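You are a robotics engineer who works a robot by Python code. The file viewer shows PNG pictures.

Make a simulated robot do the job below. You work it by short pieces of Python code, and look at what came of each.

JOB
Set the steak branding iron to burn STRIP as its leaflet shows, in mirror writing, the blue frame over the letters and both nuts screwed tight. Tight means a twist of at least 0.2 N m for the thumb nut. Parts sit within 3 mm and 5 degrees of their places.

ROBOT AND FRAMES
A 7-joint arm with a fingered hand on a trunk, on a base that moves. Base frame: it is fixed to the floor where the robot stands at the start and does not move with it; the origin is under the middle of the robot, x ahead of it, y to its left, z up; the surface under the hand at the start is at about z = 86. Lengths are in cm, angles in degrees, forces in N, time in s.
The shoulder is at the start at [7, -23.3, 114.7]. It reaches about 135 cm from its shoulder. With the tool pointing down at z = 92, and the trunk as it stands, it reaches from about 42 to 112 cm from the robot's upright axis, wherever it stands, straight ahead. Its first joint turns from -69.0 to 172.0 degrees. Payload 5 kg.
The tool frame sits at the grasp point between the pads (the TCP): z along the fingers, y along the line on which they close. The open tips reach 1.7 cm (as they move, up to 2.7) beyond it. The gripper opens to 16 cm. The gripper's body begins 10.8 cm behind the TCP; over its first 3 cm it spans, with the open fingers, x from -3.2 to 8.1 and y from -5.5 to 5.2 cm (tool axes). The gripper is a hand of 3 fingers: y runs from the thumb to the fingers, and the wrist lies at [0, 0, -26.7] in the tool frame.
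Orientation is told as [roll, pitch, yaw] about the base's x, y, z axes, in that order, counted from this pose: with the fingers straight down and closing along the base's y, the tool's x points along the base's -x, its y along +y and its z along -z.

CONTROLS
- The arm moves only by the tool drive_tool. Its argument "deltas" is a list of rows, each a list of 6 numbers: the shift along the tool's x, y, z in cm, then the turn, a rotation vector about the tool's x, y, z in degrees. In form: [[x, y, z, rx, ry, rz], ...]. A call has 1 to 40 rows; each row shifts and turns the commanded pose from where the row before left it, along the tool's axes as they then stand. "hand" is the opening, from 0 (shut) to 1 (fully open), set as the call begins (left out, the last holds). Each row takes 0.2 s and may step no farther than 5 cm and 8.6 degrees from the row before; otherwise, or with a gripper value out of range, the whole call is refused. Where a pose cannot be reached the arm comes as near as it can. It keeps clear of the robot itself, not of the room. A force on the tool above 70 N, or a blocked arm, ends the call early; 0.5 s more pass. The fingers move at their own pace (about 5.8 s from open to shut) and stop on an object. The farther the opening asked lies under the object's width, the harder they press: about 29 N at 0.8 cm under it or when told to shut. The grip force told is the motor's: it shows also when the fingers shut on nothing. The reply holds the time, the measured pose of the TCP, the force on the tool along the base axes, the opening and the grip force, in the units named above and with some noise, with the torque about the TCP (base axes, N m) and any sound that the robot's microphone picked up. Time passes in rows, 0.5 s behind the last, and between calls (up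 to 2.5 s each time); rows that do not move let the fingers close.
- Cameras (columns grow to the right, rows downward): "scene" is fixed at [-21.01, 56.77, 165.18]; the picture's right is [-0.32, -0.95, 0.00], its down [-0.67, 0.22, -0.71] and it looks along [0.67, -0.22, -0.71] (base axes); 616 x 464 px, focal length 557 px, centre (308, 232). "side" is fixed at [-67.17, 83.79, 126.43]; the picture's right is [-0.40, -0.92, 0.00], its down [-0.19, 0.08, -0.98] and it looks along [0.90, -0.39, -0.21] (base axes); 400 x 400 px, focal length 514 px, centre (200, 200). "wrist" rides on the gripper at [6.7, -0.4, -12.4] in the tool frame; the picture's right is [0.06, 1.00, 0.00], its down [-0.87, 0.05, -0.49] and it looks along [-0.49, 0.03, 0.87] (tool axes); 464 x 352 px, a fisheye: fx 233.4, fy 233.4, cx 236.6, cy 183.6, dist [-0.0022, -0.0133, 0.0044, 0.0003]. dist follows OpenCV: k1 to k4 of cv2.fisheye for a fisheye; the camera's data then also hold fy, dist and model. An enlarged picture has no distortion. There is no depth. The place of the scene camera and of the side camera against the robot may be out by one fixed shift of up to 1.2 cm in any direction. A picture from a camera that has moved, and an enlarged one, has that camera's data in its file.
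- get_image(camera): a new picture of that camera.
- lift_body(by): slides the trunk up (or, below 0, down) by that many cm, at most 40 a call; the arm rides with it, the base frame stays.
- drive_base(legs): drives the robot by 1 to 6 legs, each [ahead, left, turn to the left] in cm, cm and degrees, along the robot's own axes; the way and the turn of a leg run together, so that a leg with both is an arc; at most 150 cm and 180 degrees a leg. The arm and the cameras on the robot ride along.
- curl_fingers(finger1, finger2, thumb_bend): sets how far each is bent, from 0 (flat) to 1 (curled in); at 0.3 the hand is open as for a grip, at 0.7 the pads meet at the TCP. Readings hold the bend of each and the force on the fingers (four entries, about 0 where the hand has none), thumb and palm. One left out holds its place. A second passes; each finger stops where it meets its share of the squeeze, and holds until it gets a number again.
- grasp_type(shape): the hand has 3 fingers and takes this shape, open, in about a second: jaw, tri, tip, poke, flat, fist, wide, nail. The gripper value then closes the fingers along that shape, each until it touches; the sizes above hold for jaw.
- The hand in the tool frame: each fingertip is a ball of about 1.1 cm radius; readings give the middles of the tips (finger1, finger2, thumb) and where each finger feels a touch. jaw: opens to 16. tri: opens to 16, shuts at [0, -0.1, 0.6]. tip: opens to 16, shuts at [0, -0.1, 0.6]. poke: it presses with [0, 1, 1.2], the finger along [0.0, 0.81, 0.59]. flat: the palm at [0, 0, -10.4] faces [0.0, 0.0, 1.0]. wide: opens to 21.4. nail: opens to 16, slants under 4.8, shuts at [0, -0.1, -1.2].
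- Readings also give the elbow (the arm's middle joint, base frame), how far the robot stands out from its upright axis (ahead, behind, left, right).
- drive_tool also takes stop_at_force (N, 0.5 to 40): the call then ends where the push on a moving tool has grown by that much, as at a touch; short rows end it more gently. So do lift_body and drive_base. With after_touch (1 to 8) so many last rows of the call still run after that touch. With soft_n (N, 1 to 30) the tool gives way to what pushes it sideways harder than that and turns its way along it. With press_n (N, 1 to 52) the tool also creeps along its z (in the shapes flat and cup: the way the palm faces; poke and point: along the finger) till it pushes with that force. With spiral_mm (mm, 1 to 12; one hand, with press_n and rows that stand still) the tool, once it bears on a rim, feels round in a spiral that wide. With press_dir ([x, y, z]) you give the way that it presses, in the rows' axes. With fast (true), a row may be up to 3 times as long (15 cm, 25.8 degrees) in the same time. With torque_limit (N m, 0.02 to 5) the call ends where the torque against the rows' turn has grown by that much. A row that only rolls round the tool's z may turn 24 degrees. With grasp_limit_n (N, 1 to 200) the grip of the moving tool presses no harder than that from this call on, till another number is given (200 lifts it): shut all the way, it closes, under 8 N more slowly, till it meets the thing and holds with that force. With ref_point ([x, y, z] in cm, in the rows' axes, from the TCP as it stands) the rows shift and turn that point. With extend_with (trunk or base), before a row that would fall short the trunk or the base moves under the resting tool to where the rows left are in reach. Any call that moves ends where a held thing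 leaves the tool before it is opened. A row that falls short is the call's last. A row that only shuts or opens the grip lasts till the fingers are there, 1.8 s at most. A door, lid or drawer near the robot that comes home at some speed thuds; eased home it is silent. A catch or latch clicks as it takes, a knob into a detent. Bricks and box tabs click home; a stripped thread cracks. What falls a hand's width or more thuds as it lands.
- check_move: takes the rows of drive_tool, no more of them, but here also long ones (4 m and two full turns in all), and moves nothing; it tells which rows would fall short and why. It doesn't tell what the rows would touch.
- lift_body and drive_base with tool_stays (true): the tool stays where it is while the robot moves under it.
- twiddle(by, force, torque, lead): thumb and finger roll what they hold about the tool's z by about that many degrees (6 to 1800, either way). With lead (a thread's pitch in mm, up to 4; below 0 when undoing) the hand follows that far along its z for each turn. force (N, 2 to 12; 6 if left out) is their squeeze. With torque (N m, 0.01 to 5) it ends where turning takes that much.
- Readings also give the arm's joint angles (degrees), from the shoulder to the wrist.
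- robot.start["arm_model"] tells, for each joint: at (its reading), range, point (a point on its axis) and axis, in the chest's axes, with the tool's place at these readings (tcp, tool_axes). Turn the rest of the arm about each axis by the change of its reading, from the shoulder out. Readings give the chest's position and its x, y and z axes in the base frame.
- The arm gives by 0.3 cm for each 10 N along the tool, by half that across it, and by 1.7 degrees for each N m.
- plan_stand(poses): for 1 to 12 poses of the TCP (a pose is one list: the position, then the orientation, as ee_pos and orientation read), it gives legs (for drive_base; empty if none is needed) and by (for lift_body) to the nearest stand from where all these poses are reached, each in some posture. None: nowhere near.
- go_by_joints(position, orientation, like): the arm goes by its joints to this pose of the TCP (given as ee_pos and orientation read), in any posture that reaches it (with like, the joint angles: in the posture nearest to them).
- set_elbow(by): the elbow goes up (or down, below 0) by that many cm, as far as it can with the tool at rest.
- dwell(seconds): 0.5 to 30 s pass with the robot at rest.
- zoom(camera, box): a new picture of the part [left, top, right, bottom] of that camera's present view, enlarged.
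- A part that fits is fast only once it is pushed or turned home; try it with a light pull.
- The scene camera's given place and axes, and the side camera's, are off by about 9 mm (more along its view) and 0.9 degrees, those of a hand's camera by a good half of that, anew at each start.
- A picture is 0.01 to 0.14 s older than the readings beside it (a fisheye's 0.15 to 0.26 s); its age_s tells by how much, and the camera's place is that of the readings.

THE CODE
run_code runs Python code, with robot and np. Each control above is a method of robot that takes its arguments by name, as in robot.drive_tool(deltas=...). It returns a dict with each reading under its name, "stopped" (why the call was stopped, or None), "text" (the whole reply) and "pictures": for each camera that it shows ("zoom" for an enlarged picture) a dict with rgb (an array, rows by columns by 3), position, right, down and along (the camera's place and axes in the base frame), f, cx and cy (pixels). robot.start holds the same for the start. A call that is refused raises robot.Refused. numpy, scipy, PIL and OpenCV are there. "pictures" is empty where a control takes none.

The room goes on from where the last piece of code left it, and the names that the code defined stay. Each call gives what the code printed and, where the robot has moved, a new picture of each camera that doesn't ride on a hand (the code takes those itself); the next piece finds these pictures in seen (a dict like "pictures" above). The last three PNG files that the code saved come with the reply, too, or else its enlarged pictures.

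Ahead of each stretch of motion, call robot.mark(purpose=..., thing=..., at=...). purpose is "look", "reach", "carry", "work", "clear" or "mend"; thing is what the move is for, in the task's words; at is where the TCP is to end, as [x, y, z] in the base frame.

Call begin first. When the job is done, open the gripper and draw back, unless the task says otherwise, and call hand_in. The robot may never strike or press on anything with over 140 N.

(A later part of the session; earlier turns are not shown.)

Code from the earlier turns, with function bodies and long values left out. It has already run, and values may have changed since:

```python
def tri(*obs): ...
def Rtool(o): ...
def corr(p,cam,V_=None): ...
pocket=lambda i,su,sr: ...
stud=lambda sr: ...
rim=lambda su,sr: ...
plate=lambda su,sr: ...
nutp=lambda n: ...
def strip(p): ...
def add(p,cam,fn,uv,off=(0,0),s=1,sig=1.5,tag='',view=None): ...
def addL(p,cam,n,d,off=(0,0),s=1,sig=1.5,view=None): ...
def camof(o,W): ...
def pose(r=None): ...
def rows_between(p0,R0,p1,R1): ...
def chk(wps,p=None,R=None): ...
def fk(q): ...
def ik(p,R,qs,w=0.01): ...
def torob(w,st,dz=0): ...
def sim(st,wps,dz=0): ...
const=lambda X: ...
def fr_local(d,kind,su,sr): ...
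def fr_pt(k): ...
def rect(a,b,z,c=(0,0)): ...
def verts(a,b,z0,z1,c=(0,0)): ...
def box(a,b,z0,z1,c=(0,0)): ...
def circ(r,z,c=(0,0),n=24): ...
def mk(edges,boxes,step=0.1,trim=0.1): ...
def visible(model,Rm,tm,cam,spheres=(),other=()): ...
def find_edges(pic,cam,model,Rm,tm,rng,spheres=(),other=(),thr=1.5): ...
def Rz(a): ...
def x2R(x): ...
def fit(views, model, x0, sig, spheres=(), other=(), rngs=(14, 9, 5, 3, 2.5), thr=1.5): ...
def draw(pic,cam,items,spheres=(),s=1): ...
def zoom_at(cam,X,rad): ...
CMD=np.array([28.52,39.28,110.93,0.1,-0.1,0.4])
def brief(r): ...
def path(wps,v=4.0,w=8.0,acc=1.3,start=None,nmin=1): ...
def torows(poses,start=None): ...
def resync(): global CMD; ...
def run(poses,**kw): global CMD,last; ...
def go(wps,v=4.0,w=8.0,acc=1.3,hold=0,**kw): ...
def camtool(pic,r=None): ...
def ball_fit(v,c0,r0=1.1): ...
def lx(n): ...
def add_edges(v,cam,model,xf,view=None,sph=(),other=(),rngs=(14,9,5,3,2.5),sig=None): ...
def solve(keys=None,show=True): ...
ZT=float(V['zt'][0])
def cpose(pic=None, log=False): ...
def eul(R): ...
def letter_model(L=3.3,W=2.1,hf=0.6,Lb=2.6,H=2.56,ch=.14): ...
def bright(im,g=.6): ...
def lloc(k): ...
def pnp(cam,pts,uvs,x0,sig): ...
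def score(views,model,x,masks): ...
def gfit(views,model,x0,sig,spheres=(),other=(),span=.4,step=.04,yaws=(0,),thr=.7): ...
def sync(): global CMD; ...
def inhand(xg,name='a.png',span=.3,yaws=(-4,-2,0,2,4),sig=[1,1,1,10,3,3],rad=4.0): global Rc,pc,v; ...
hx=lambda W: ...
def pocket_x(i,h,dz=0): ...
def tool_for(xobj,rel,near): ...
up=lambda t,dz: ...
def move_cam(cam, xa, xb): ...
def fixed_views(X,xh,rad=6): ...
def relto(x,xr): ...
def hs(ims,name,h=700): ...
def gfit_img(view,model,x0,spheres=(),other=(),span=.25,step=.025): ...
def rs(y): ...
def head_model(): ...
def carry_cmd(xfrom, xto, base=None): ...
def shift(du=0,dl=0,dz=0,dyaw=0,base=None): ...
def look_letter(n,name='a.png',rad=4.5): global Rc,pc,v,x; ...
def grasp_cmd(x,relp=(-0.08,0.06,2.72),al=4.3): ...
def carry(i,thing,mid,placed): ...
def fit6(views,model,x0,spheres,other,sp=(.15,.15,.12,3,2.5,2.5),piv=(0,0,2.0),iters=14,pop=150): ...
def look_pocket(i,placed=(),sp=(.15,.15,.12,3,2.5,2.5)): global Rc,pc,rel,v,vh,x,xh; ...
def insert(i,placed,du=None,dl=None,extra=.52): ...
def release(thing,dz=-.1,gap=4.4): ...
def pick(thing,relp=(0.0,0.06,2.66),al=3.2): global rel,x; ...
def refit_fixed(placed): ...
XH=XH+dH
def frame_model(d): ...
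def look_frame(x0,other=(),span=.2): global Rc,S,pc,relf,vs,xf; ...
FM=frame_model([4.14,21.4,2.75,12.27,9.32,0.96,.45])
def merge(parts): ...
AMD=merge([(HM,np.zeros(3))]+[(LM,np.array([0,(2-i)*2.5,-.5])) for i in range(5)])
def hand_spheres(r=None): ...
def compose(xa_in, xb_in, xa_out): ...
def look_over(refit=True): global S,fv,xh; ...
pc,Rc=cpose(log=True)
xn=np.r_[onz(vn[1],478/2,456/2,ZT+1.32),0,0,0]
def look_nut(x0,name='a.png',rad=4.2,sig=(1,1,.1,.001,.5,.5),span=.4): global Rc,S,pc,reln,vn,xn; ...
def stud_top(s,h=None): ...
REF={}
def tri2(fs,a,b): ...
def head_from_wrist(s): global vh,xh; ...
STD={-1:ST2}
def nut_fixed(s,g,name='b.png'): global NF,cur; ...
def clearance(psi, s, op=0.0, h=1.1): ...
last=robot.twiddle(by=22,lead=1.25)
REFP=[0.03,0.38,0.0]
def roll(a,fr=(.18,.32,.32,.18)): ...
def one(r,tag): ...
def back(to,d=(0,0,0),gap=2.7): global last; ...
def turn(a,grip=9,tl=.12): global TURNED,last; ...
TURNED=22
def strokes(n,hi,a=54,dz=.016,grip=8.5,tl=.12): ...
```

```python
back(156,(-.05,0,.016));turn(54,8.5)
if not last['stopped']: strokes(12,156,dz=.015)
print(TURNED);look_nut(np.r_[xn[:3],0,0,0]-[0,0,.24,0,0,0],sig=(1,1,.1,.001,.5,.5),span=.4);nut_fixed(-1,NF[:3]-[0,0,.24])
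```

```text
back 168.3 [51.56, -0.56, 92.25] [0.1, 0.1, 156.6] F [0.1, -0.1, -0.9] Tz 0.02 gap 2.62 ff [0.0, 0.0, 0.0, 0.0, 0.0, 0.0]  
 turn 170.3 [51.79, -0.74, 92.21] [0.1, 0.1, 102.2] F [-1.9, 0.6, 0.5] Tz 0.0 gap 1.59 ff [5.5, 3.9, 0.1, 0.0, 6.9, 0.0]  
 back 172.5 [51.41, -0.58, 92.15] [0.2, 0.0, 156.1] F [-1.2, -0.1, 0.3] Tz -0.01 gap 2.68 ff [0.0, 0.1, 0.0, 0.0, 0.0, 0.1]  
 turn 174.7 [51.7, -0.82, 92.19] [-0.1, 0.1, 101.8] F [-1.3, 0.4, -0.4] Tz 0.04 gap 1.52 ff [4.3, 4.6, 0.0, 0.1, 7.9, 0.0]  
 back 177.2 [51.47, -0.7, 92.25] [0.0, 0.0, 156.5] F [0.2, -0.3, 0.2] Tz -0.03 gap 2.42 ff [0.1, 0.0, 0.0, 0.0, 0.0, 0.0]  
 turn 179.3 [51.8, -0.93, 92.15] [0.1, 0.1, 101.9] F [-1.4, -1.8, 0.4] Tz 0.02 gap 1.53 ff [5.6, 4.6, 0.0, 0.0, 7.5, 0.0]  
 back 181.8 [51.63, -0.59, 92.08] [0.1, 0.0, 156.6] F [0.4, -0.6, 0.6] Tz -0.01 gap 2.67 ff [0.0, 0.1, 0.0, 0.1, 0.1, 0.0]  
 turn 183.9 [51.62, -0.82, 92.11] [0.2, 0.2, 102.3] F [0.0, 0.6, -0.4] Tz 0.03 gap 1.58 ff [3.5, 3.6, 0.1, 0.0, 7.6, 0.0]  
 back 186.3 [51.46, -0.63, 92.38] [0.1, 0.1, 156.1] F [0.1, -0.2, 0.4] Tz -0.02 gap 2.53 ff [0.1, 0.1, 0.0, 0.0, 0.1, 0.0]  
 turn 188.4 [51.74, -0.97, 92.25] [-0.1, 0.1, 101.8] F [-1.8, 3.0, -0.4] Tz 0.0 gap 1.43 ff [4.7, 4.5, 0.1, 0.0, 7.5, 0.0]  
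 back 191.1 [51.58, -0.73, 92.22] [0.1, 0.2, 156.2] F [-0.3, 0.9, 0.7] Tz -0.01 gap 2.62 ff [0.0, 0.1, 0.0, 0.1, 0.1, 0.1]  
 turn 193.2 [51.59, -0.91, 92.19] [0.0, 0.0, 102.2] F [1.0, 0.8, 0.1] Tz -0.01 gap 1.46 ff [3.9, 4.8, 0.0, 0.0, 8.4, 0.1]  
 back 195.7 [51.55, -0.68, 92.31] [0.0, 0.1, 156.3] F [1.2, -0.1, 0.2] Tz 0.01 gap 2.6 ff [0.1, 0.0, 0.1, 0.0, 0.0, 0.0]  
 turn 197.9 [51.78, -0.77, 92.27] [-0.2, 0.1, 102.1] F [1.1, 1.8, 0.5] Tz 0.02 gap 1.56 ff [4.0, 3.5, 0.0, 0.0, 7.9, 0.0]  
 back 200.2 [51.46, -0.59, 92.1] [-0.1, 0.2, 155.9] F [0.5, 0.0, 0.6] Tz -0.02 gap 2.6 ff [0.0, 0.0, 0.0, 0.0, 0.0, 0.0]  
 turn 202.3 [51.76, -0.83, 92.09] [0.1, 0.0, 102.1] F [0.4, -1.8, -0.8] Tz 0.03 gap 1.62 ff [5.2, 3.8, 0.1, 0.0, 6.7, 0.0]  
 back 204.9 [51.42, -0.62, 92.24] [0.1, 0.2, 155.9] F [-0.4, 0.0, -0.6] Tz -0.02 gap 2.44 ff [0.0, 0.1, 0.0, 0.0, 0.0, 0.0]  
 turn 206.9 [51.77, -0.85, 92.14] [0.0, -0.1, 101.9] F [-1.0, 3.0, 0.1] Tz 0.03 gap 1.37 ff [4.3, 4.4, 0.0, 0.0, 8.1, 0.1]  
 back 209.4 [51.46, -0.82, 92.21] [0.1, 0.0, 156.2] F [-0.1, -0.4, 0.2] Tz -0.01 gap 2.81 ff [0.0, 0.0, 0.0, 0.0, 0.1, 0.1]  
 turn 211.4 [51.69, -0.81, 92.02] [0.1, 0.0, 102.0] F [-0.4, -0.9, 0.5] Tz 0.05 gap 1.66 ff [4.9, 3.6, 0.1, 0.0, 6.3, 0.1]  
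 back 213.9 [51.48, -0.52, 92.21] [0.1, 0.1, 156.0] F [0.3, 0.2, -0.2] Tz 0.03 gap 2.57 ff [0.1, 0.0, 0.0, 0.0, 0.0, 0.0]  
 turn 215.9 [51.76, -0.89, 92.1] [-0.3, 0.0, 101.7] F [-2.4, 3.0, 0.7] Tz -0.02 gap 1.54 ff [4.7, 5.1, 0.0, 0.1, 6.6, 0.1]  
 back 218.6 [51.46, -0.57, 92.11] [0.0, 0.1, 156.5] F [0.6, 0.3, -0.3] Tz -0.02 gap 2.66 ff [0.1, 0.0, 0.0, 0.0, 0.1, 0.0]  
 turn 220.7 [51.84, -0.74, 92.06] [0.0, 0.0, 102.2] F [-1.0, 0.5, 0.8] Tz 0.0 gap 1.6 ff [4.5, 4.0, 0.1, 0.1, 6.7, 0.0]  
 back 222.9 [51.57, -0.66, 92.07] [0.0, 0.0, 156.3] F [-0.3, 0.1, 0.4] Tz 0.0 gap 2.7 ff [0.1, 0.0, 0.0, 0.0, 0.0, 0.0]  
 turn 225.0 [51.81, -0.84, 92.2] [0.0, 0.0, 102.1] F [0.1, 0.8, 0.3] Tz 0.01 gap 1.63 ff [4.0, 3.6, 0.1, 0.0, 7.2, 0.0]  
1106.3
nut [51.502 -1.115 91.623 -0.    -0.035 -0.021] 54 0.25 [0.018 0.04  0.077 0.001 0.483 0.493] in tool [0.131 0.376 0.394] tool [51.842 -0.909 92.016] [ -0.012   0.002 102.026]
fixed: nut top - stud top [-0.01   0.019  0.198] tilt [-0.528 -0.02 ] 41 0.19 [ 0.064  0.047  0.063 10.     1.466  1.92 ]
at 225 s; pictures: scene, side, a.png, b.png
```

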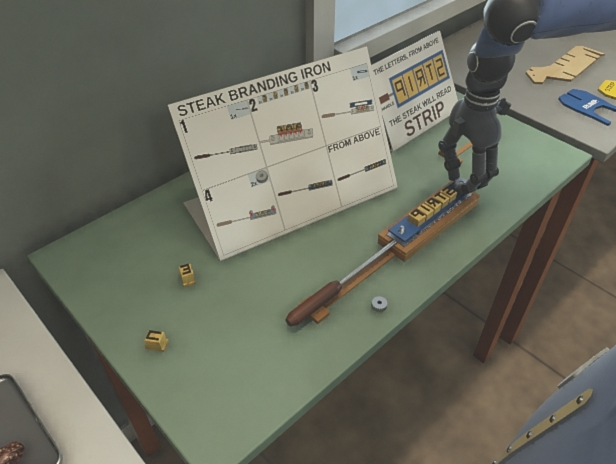

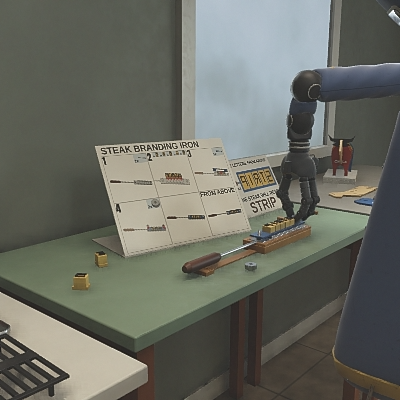

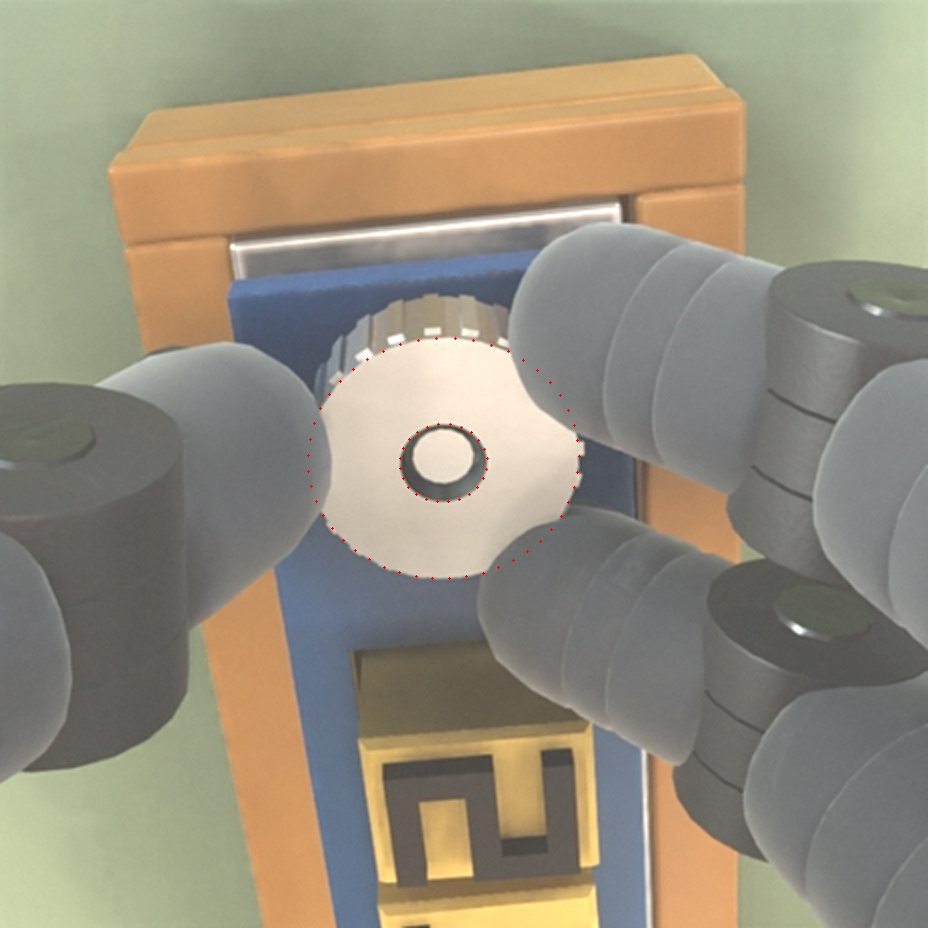

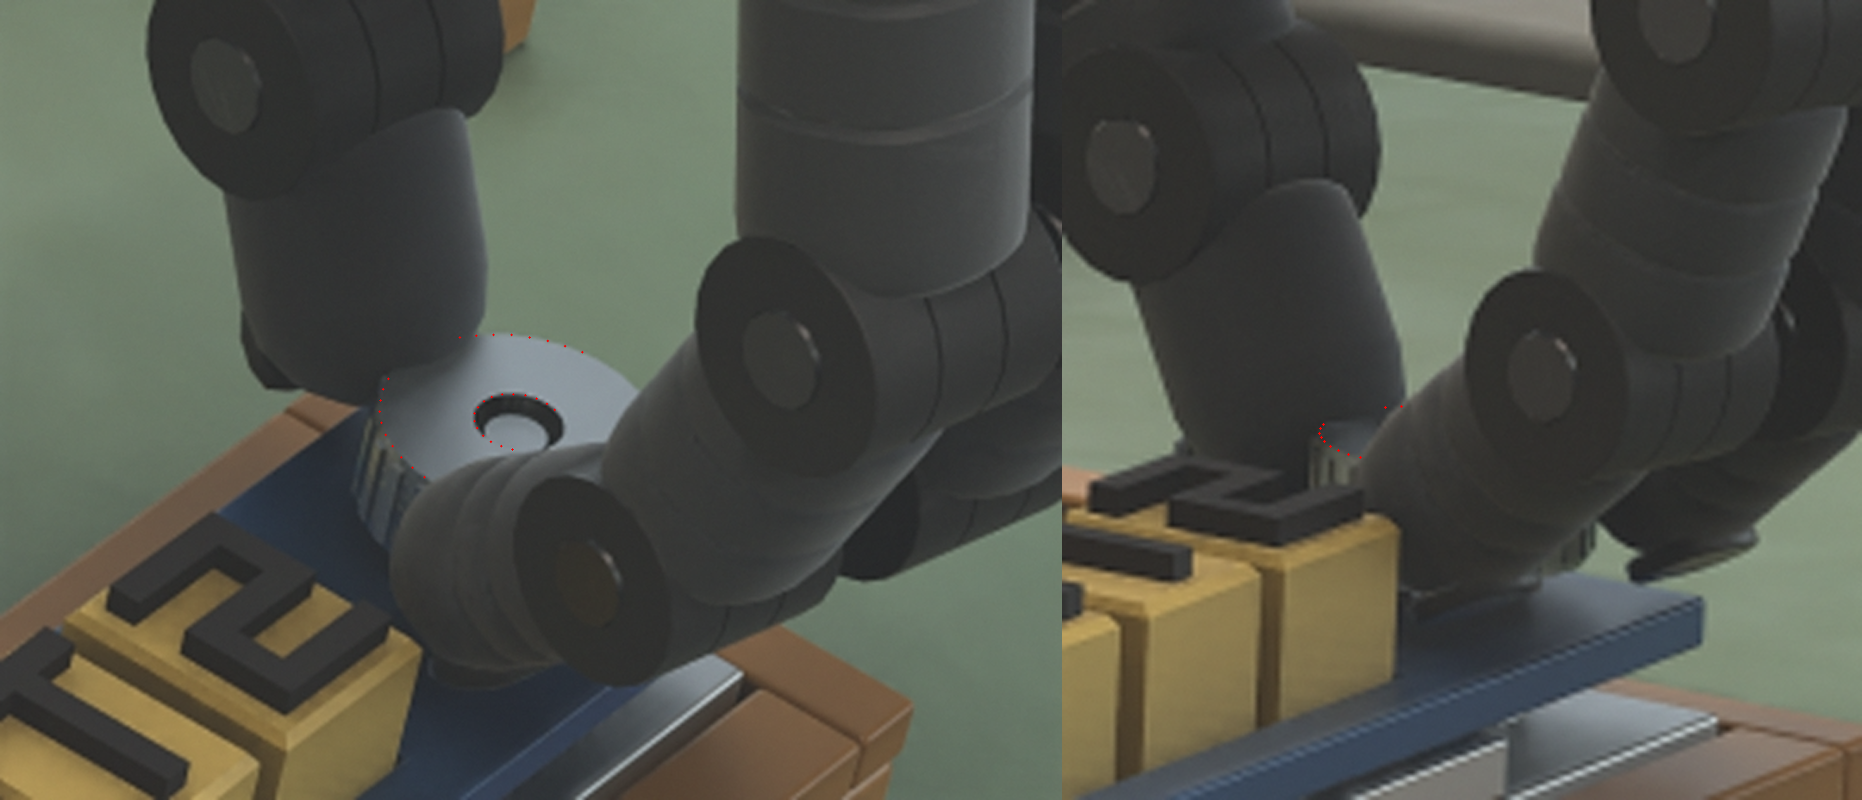

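```python
def strokes(n,hi,a=54,dz=.016,grip=8.5,tl=.12):
    for k in range(n):
        back(hi,(0,0,dz))
        if last['stopped']: return
        turn(a,grip,tl)
        if last['stopped'] or np.linalg.norm(last['wrist_force'])>10 or last['wrist_torque'][2]>.09: return
strokes(11,156,dz=.021)
print(TURNED);look_nut(np.r_[xn[:3],0,0,0]-[0,0,.15,0,0,0],sig=(1,1,.1,.001,.5,.5),span=.4);nut_fixed(-1,NF[:3]-[0,0,.15])
```

```text
back 227.3 [51.56, -0.53, 92.17] [0.0, 0.0, 156.1] F [0.4, -0.1, 0.1] Tz 0.0 gap 2.63 ff [0.0, 0.1, 0.1, 0.0, 0.0, 0.0]  
 turn 229.3 [51.7, -0.92, 92.15] [0.0, -0.2, 101.8] F [-0.6, 3.4, 1.1] Tz 0.04 gap 1.5 ff [4.2, 4.7, 0.1, 0.0, 8.0, 0.0]  
 back 231.8 [51.32, -0.51, 92.08] [0.1, 0.0, 156.4] F [-1.0, 0.4, 0.6] Tz 0.02 gap 2.48 ff [0.0, 0.0, 0.1, 0.1, 0.0, 0.1]  
 turn 233.9 [51.79, -0.89, 92.02] [0.1, -0.1, 101.8] F [-0.8, 3.3, -0.4] Tz 0.08 gap 1.54 ff [4.1, 4.4, 0.0, 0.0, 7.3, 0.0]  
 back 236.4 [51.6, -0.62, 91.98] [0.1, -0.1, 156.4] F [0.2, 0.6, -0.3] Tz -0.01 gap 2.52 ff [0.1, 0.1, 0.0, 0.0, 0.1, 0.0]  
 turn 238.5 [51.82, -0.81, 92.01] [0.0, 0.0, 102.1] F [-0.4, 2.1, -0.4] Tz 0.01 gap 1.51 ff [4.1, 4.3, 0.1, 0.0, 7.1, 0.1]  
 back 240.9 [51.32, -0.67, 92.09] [0.1, 0.1, 156.5] F [0.6, -0.3, 0.1] Tz -0.02 gap 2.58 ff [0.1, 0.1, 0.0, 0.0, 0.1, 0.0]  
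 turn 242.9 [51.8, -0.75, 92.09] [-0.2, -0.1, 102.1] F [0.0, 1.8, -0.6] Tz 0.03 gap 1.44 ff [3.9, 4.5, 0.0, 0.0, 7.7, 0.0]  
 back 245.6 [51.49, -0.54, 92.1] [0.0, 0.1, 156.3] F [0.3, 0.4, 0.7] Tz 0.0 gap 2.58 ff [0.0, 0.1, 0.0, 0.0, 0.1, 0.0]  
 turn 247.7 [51.77, -0.7, 91.97] [0.0, -0.2, 101.8] F [-1.8, 3.4, -0.5] Tz 0.0 gap 1.51 ff [4.3, 4.7, 0.2, 0.0, 7.7, 0.0]  
 back 250.9 [51.45, -0.71, 92.02] [0.0, 0.0, 156.6] F [0.1, 0.2, -0.1] Tz -0.01 gap 2.5 ff [0.0, 0.0, 0.0, 0.0, 0.0, 0.0]  
 turn 252.9 [51.79, -0.96, 91.96] [-0.1, -0.1, 102.2] F [-0.9, 4.0, 0.7] Tz 0.0 gap 1.5 ff [4.0, 4.1, 0.0, 0.0, 6.9, 0.0]  
 back 255.4 [51.59, -0.61, 92.0] [0.0, 0.1, 156.5] F [0.5, 0.0, -0.2] Tz 0.0 gap 2.54 ff [0.0, 0.0, 0.0, 0.0, 0.0, 0.0]  
 turn 257.5 [51.73, -0.87, 91.96] [-0.1, 0.1, 102.2] F [2.0, 0.5, 0.3] Tz 0.05 gap 1.5 ff [5.9, 3.0, 0.0, 0.0, 8.9, 0.1]  
 back 259.8 [51.54, -0.71, 91.96] [0.1, 0.3, 156.0] F [-1.0, 0.4, 1.5] Tz 0.01 gap 2.75 ff [0.0, 0.0, 0.0, 0.0, 1.2, 0.1]  
 turn 262.1 [51.77, -0.96, 91.88] [-0.2, 0.1, 101.8] F [0.3, 0.5, 0.9] Tz 0.02 gap 1.68 ff [4.2, 4.2, 0.0, 0.1, 7.8, 0.0]  
 back 264.3 [51.46, -0.66, 91.84] [0.1, -0.1, 156.4] F [0.1, -0.7, 0.4] Tz 0.0 gap 2.78 ff [0.0, 0.0, 0.0, 0.1, 0.0, 0.1]  
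 turn 266.4 [51.66, -0.83, 92.04] [-0.4, 0.1, 101.9] F [0.3, -1.1, 0.2] Tz 0.04 gap 1.78 ff [4.0, 3.2, 0.1, 0.1, 6.0, 0.0]  
 back 268.7 [51.5, -0.66, 91.87] [0.0, -0.1, 156.2] F [-0.2, -0.1, 0.0] Tz 0.01 gap 2.73 ff [0.0, 0.1, 0.0, 0.0, 0.0, 0.0]  
 turn 271.0 [51.71, -0.93, 91.89] [-0.2, 0.4, 102.0] F [-0.2, -3.3, -0.2] Tz 0.11 gap 1.64 ff [5.9, 3.5, 0.1, 0.0, 5.8, 0.0]  
1650.0
nut [51.365 -0.998 91.451  0.    -0.033 -0.029] 56 0.19 [0.018 0.038 0.076 0.001 0.482 0.492] in tool [0.12  0.457 0.41 ] tool [51.786 -0.785 91.861] [ -0.148   0.301 101.902]
fixed: nut top - stud top [-0.096 -0.006  0.022] tilt [-0.457 -0.079] 49 0.14 [ 0.055  0.043  0.055 10.     1.285  1.652]
at 271 s; pictures: scene, side, a.png, b.png
```

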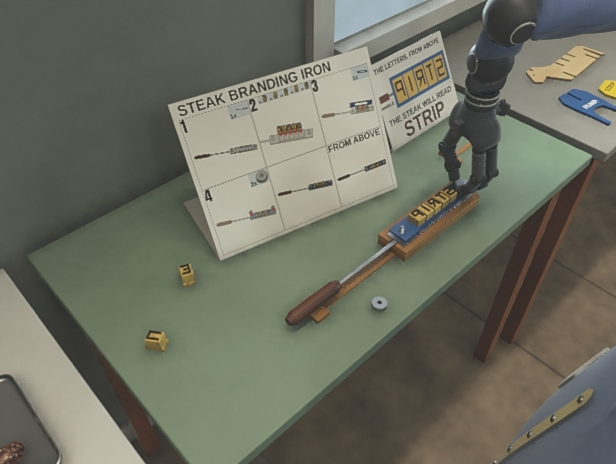

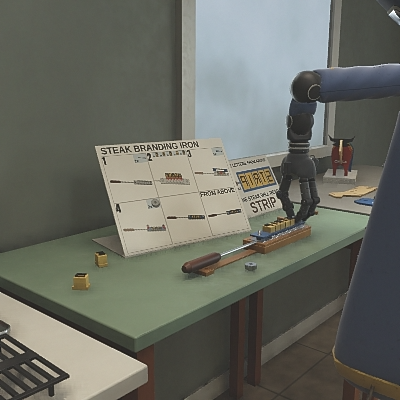

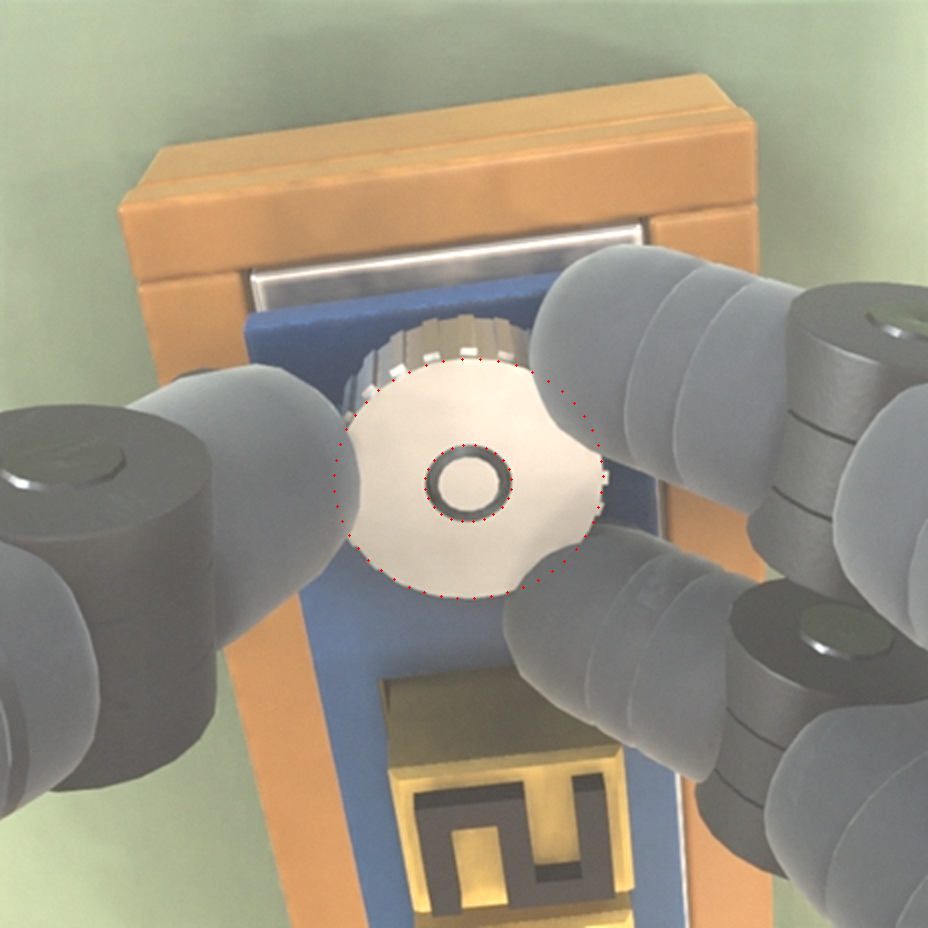

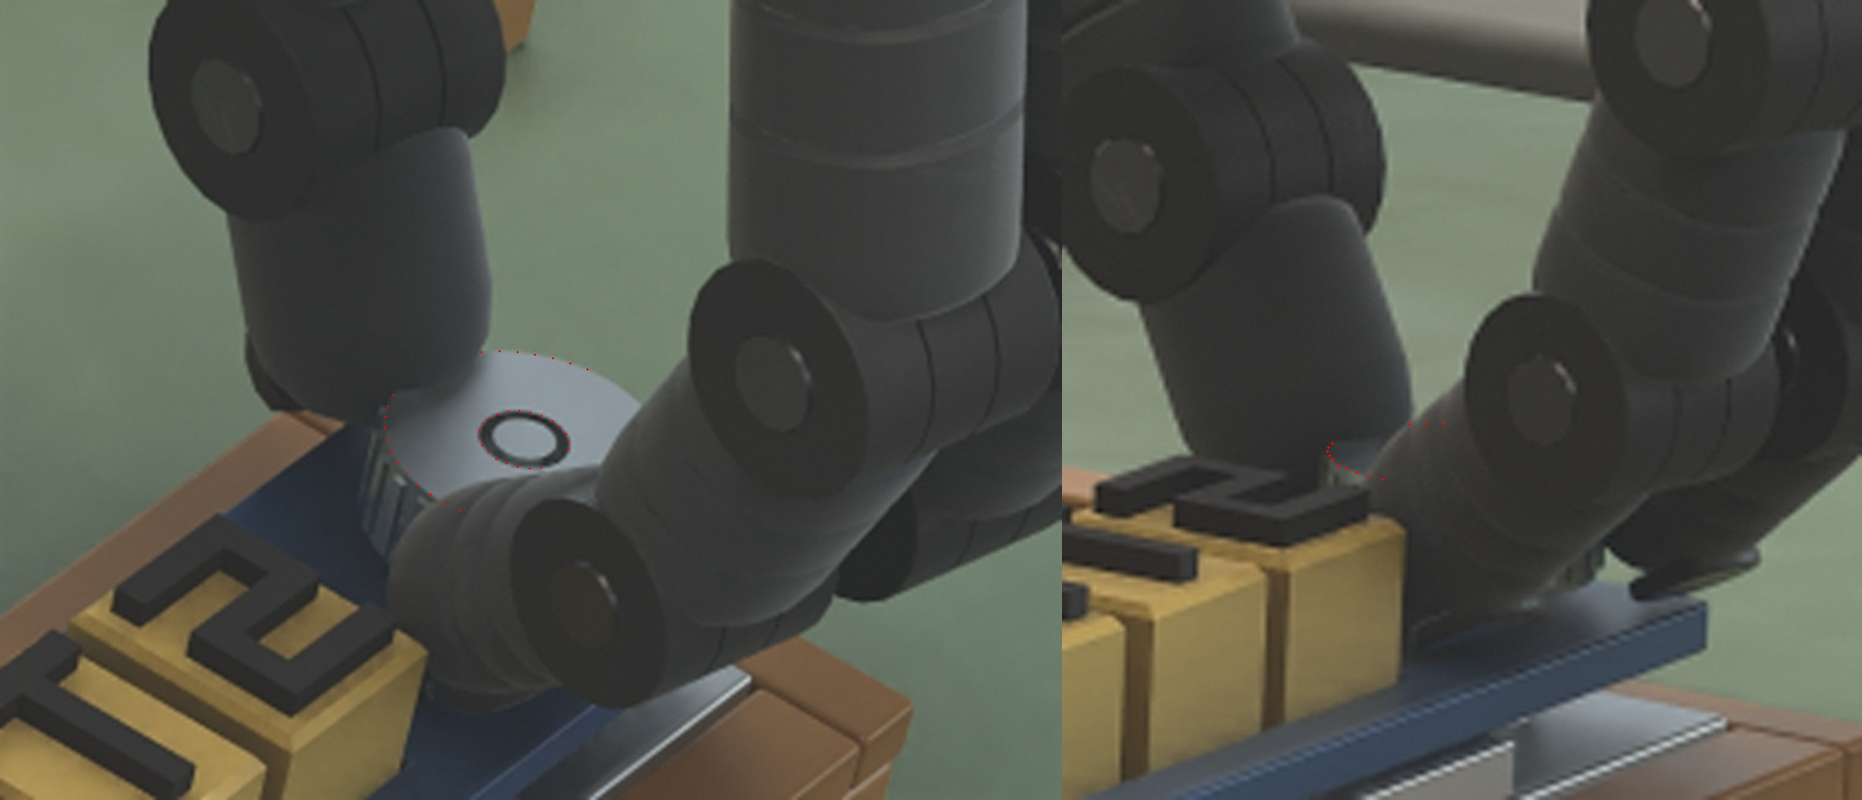

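```python
def tighten(a,grip,tl,step=3):
    global last,TURNED
    y0=last['orientation'][2]
    pre=[[0]*6]*2 if last['grip_force']<grip*.6 else []
    last=robot.drive_tool(deltas=pre+[[0,0,0,0,0,step]]*int(a/step),hand=0,grasp_limit_n=grip,torque_limit=tl,ref_point=REFP);one(last,' tight');print(last['wrist_torque'],last['fingertips'],last.get('touch'));resync();TURNED+=y0-last['orientation'][2]
back(150,(0,0,0))
tighten(45,18,.3)
look_nut(np.r_[xn[:3],0,0,0],sig=(1,1,.1,.001,.5,.5),span=.4)
fv=fixed_views(XH[:3]+[0,0,.5],XH,8.3);hs([draw(*f,[(FM,XH+[0,0,.55,0,0,0]),(dict(AMD,P=AMD['P'][:1],T=AMD['T'][:1]),XH)],hand_spheres(),2) for f in fv],'b.png',750)
```

```text
back 273.4 [51.51, -0.52, 92.01] [0.0, 0.0, 150.2] F [0.0, -0.3, 0.4] Tz -0.02 gap 2.45 ff [0.0, 0.1, 0.0, 0.0, 0.0, 0.0]  
 tight 281.0 [51.83, -0.91, 91.94] [0.4, 0.2, 106.6] F [-0.8, 0.8, 1.1] Tz 0.27 gap 1.36 ff [18.5, 10.6, 0.0, 0.1, 18.8, 0.0] stopped in row 17: the torque grew by the amount asked; the commanded pose is now the measured one 
[-0.03, 0.03, 0.27] [[1.51, 1.7, 0.68], [-1.48, 1.79, 0.6], [0.01, -1.83, 0.51]] [[1.03, 1.36, 0.7], [-0.82, 1.46, 0.57], [0.29, -0.89, 0.51]]
nut [51.274 -1.098 91.438  0.    -0.018 -0.021] 51 0.16 [0.021 0.039 0.079 0.001 0.485 0.494] in tool [0.16  0.522 0.355] tool [51.73  -0.795 91.79 ] [  0.252   0.108 106.56 ]
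at 281 s; pictures: scene, side, a.png, b.png
```

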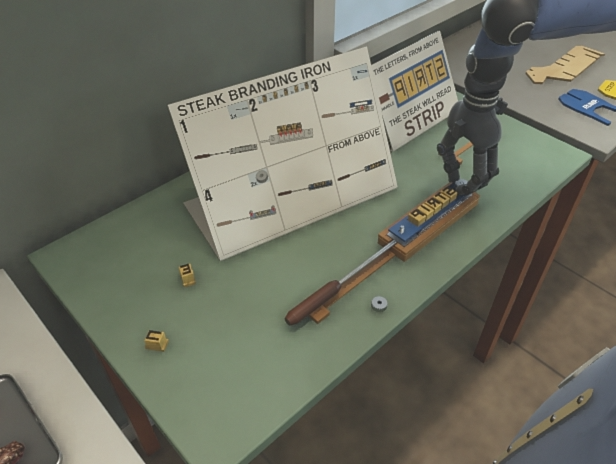

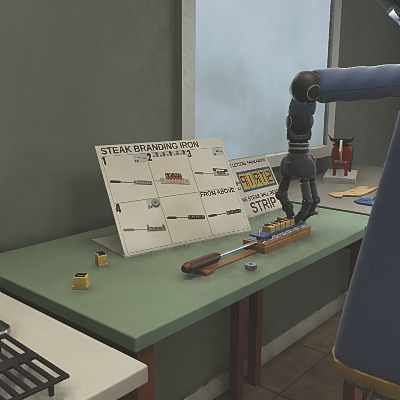

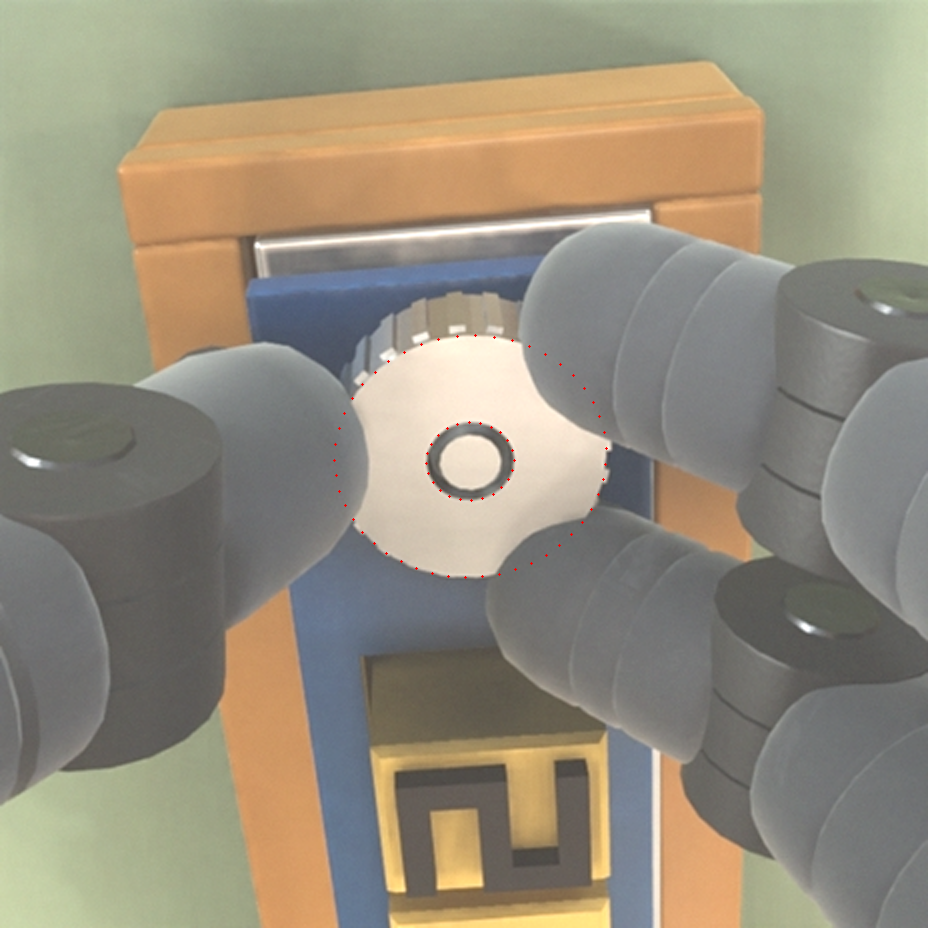

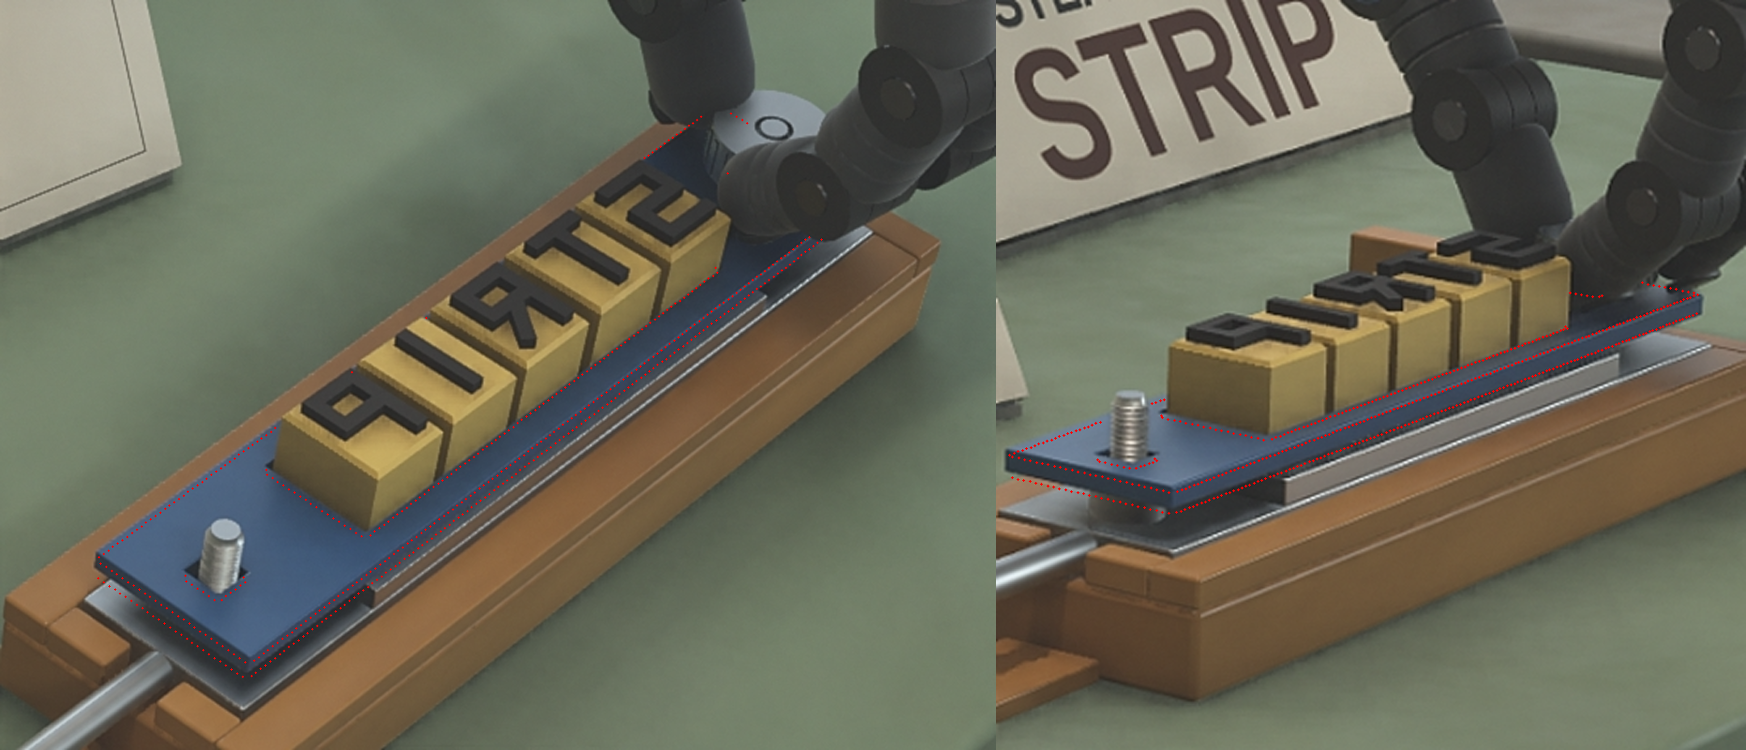

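```python
hov=np.array([31.3,26.05,91.3,0,0,127.])
wp=[up(CMD,3.0),up(CMD,4.3)+[-3,3.5,0,-.2,-.1,3],hov+[2.2,-2.8,2.2,0,0,-2],hov]
ps=list(path(wp,v=4,acc=1.0));ps+=[ps[-1]]*3
r=robot.check_move(deltas=torows(ps+[up(hov,-3.5)]));print(len(ps),r['text'].split('\n')[0])
if 'every row' in r['text']:
    release('thumb nut on the far stud',dz=0,gap=3.7)
    robot.mark(purpose='reach',thing='thumb nut for the near stud',at=[31.3,26.05,87.9])
    run(ps)
    look_nut(np.array([31.1,25.87,ZT+1.38,0,0,0]),span=.6,sig=(1,1,.05,.001,.3,.3))
    REF[1]=[zoom_at(n,stud_top(1)+[0,0,.6],4.0) for n in('scene','side')];hs([f[0]['rgb'] for f in REF[1]],'b.png',800)
    hs([zoom_at(n,stud_top(-1),4.0)[0]['rgb'] for n in('scene','side')],'c.png',600)
```

```text
17 every row is in reach
stop: None | t 282.5 pos [51.82, -0.92, 91.96] ori [0.1, 0.1, 106.1] F [-0.4, -0.4, 0.4] T [-0.03, 0.01, -0.05] gap 3.69 grip 0.0 ff [0.1, 0.0, 0.0, 0.0, 0.0, 0.0] 
  tips [[1.49, 2.89, 0.68], [-1.52, 2.98, 0.59], [-0.06, -2.93, 0.51]] q [137.8, 67.2, -128.6, 131.7, -84.1, 16.8, -19.3] cmd [ 51.83  -0.91  91.94   0.4    0.2  106.6 ]
   {'mean force': [-0.53, -0.01, 0.8], "joints allow a turn about the tool's z of": [190.0, -150.0]}
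stop: None | t 286.0 pos [31.47, 26.35, 91.29] ori [-0.1, 0.1, 126.3] F [-0.6, -0.2, 0.7] T [-0.02, -0.01, -0.01] gap 3.63 grip 0.0 ff [0.0, 0.0, 0.1, 0.1, 0.0, 0.0] 
  tips [[1.49, 2.89, 0.68], [-1.51, 2.87, 0.62], [-0.06, -2.93, 0.51]] q [128.4, 29.3, -114.4, 140.8, -62.2, 17.6, 9.8] cmd [ 31.3   26.05  91.3    0.     0.   127.  ]
   {'mean force': [0.38, 0.48, -0.5], "joints allow a turn about the tool's z of": [160.0, -180.0]}
nut [31.132 25.663 87.554  0.    -0.005 -0.005] 71 0.21 [0.017 0.016 0.046 0.001 0.297 0.297] in tool [0.231 0.815 3.682] tool [31.637 26.336 91.238] [ -0.156   0.198 126.329]
at 286 s; pictures: scene, side, a.png, b.png, c.png
```

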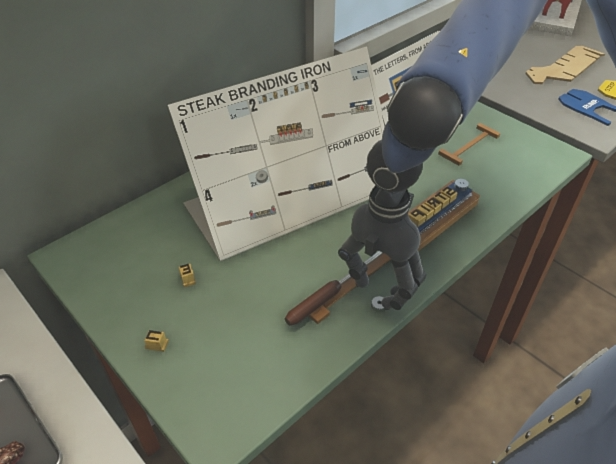

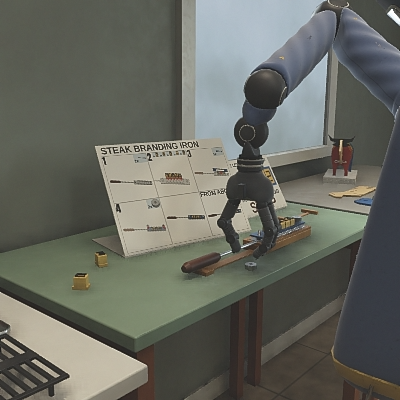

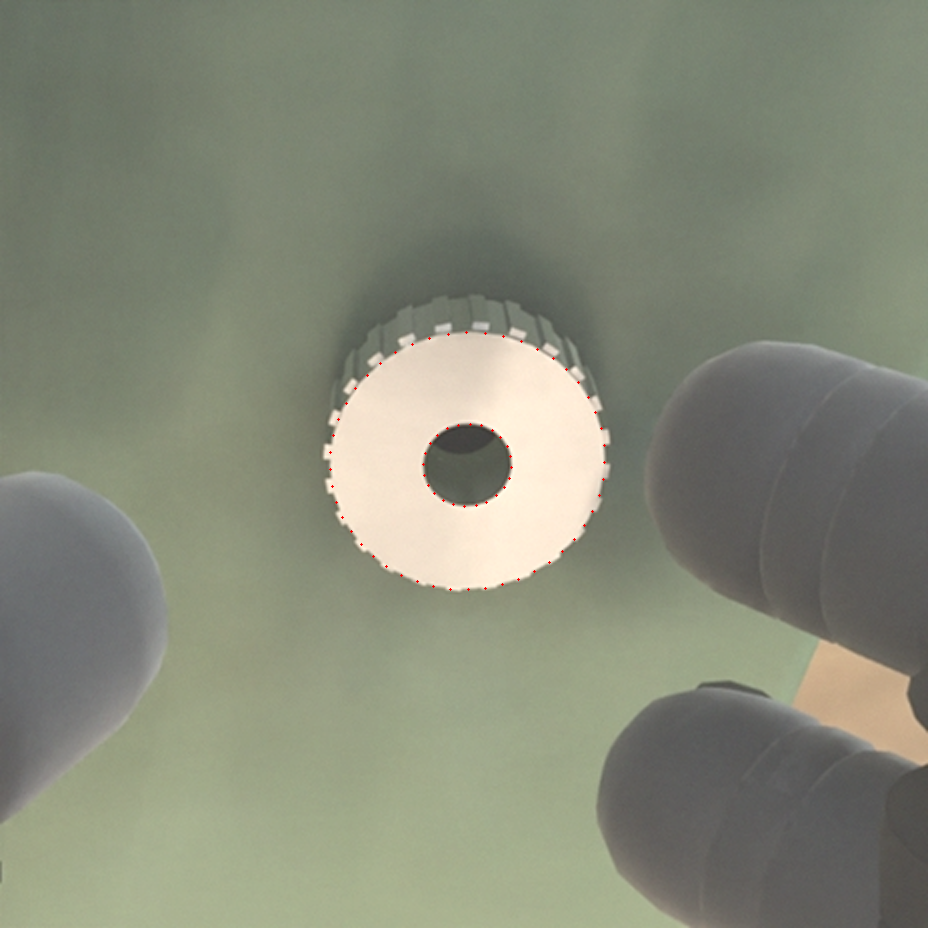

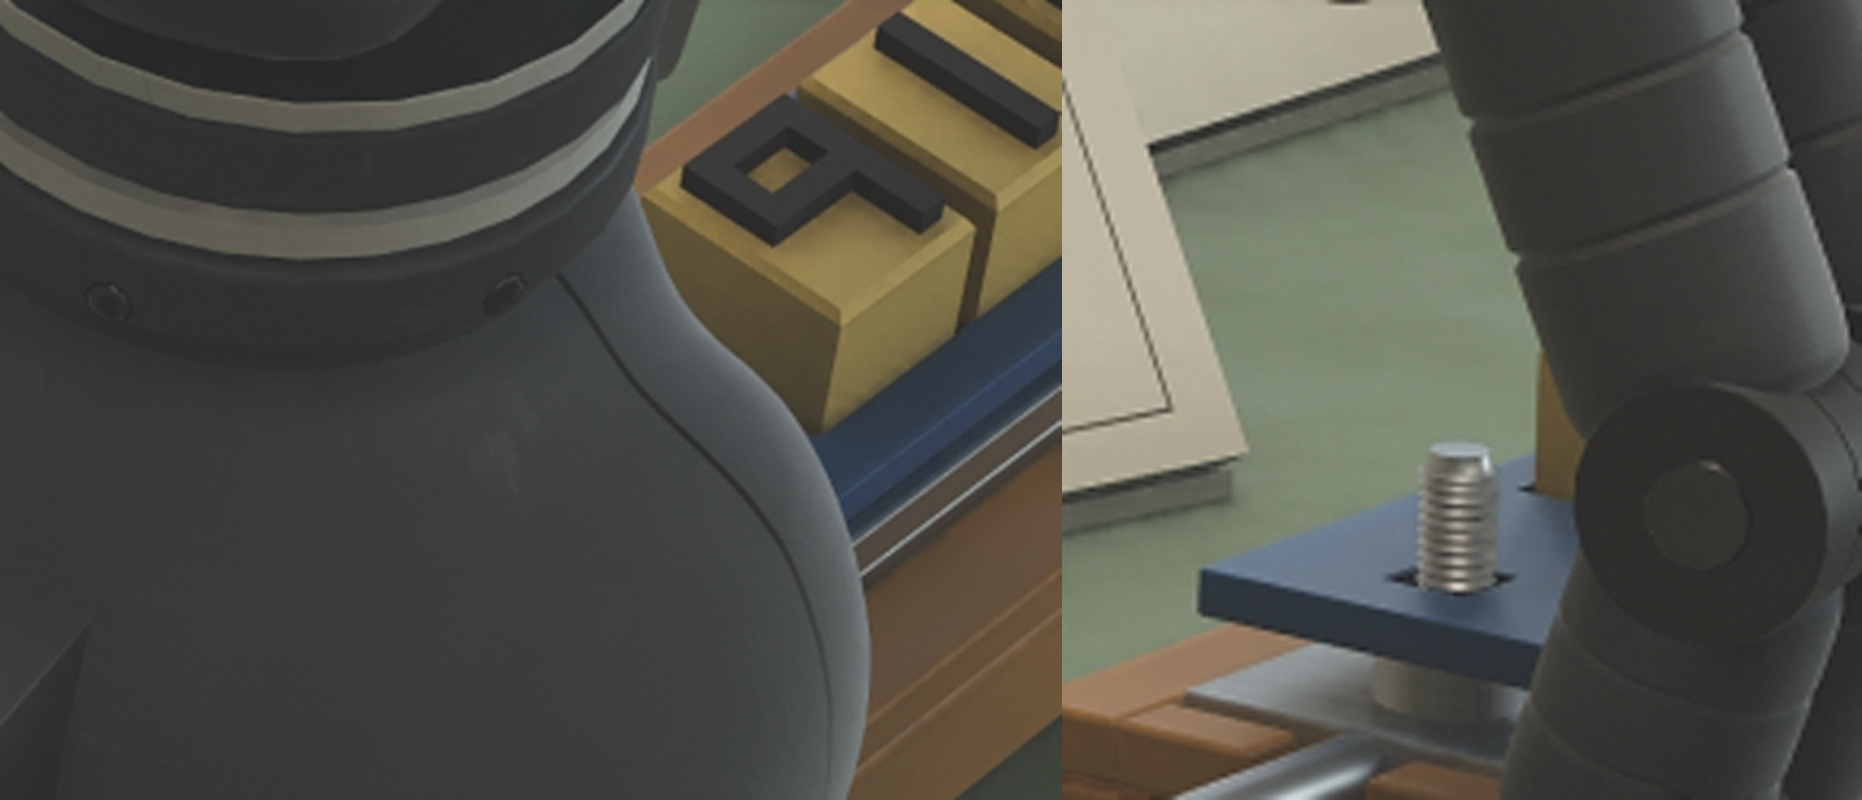

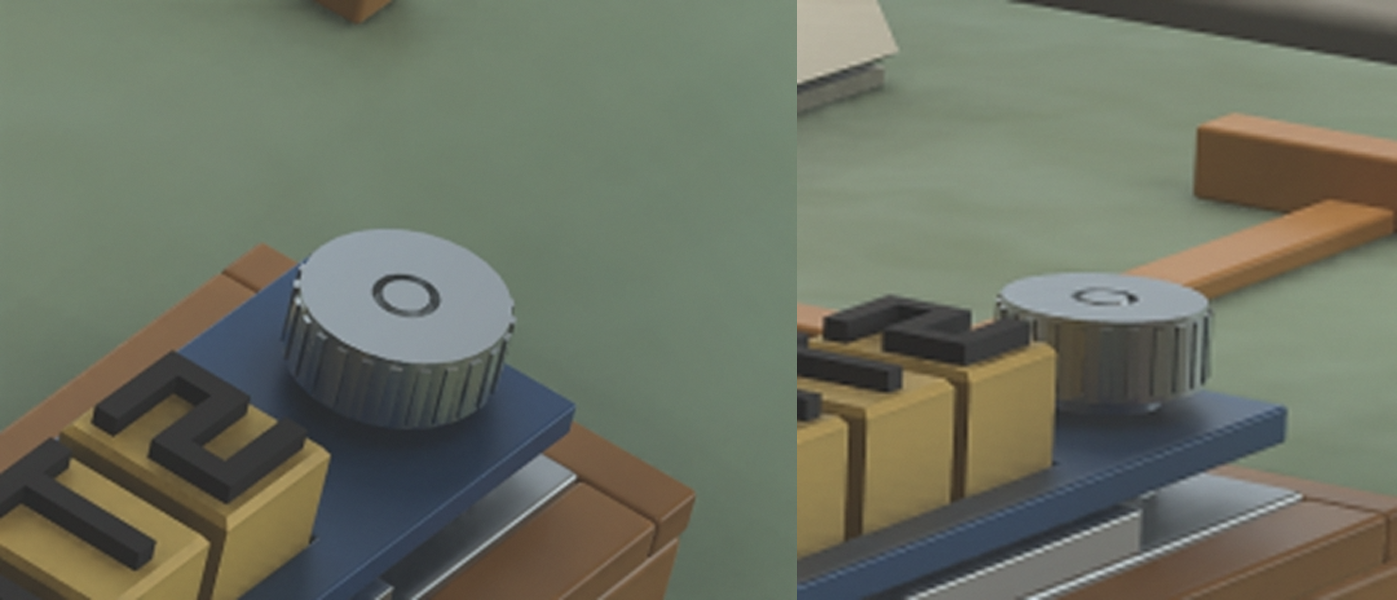

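```python
STD[1],e=tri((corr(fv[0][0],'scene'),224*464/750,528.5*464/750),(REF[1][1][1],(1459-1062)/2,450/2));print(STD[1],e,np.linalg.norm(STD[1]-STD[-1]))
t=CMD.copy();t[:3]+=xn[:3]-pc-Rtool([0,0,127])@[0.07,0.38,0];t[2]=88.0;t[5]+=.6;t[3:5]+=[.12,-.15]
ps=list(path([up(t,2.0),up(t,.35)],v=1.0,acc=.55))+[up(t,d) for d in(.2,.08,-.03,-.14,-.25,-.35)]
run(ps,stop_at_force=2.5)
look_nut(xn,name='b.png')
if abs(reln[0][0]-.07)<.35 and abs(reln[0][1]-.38)<.35 and reln[0][2]<.6:
    t=CMD.copy();t[:3]+=Rc@[(reln[0][0]-.05)*.5,(reln[0][1]-.38)*.5,-.03]
    run([t]*7,hand=0,grasp_limit_n=7)
    look_nut(xn,sig=(1,1,.2,.001,4,4))
```

```text
[43.574 16.211 91.386] [0.01, 0.01] 18.691452013618534
stop: stopped in row 11: the force on the tool changed by as much as was asked; the commanded pose now lies on the row's line, as far along as the tool got | t 289.0 pos [31.21, 25.97, 87.92] ori [0.0, -0.1, 126.8] F [0.0, 0.0, 1.4] T [-0.02, 0.0, 0.01] gap 3.66 grip 0.0 ff [0.8, 0.0, 0.0, 0.0, 0.1, 0.0] 
  tips [[1.49, 2.89, 0.68], [-1.51, 2.87, 0.62], [-0.06, -2.93, 0.51]] q [125.6, 28.6, -116.3, 141.5, -61.5, 13.3, 9.7] cmd [ 31.21  25.97  87.92   0.    -0.1  126.8 ]
   {'touch': [[1.48, 2.76, 1.88], None, None], "joints allow a turn about the tool's z of": [160.0, -180.0], 'stopped in row 11': "the force on the tool changed by as much as was asked; the commanded pose now lies on the row's line, as far along as the tool got"}
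nut [30.854 25.619 87.565  0.     0.005  0.008] 70 0.18 [0.027 0.027 0.069 0.001 0.483 0.483] in tool [0.024 0.385 0.375] tool [31.148 25.87  87.94 ] [  0.082   0.016 126.837]
stop: None | t 291.6 pos [31.24, 25.99, 87.84] ori [0.0, -0.1, 126.8] F [-0.8, 0.4, -1.1] T [0.02, 0.03, 0.02] gap 1.54 grip 7.6 ff [3.3, 3.5, 0.1, 0.0, 6.4, 0.1] 
  tips [[1.51, 1.76, 0.59], [-1.48, 1.92, 0.6], [0.01, -2.04, 0.51]] q [125.6, 28.6, -116.2, 141.6, -61.5, 13.2, 9.8] cmd [ 31.2   25.98  87.95   0.    -0.1  126.8 ]
   {'mean force': [-0.2, 0.09, 0.19], 'touch': [[0.93, 1.14, 0.57], [-1.01, 1.33, 0.59], [0.23, -0.98, 0.52]], "joints allow a turn about the tool's z of": [160.0, -180.0]}
nut [30.853 25.677 87.526 -0.     0.27  -0.756] 56 0.18 [0.051 0.053 0.137 0.001 2.014 2.266] in tool [0.044 0.404 0.296] tool [31.15  25.955 87.822] [  0.046  -0.003 126.877]
at 292 s; pictures: scene, side, b.png, a.png
```

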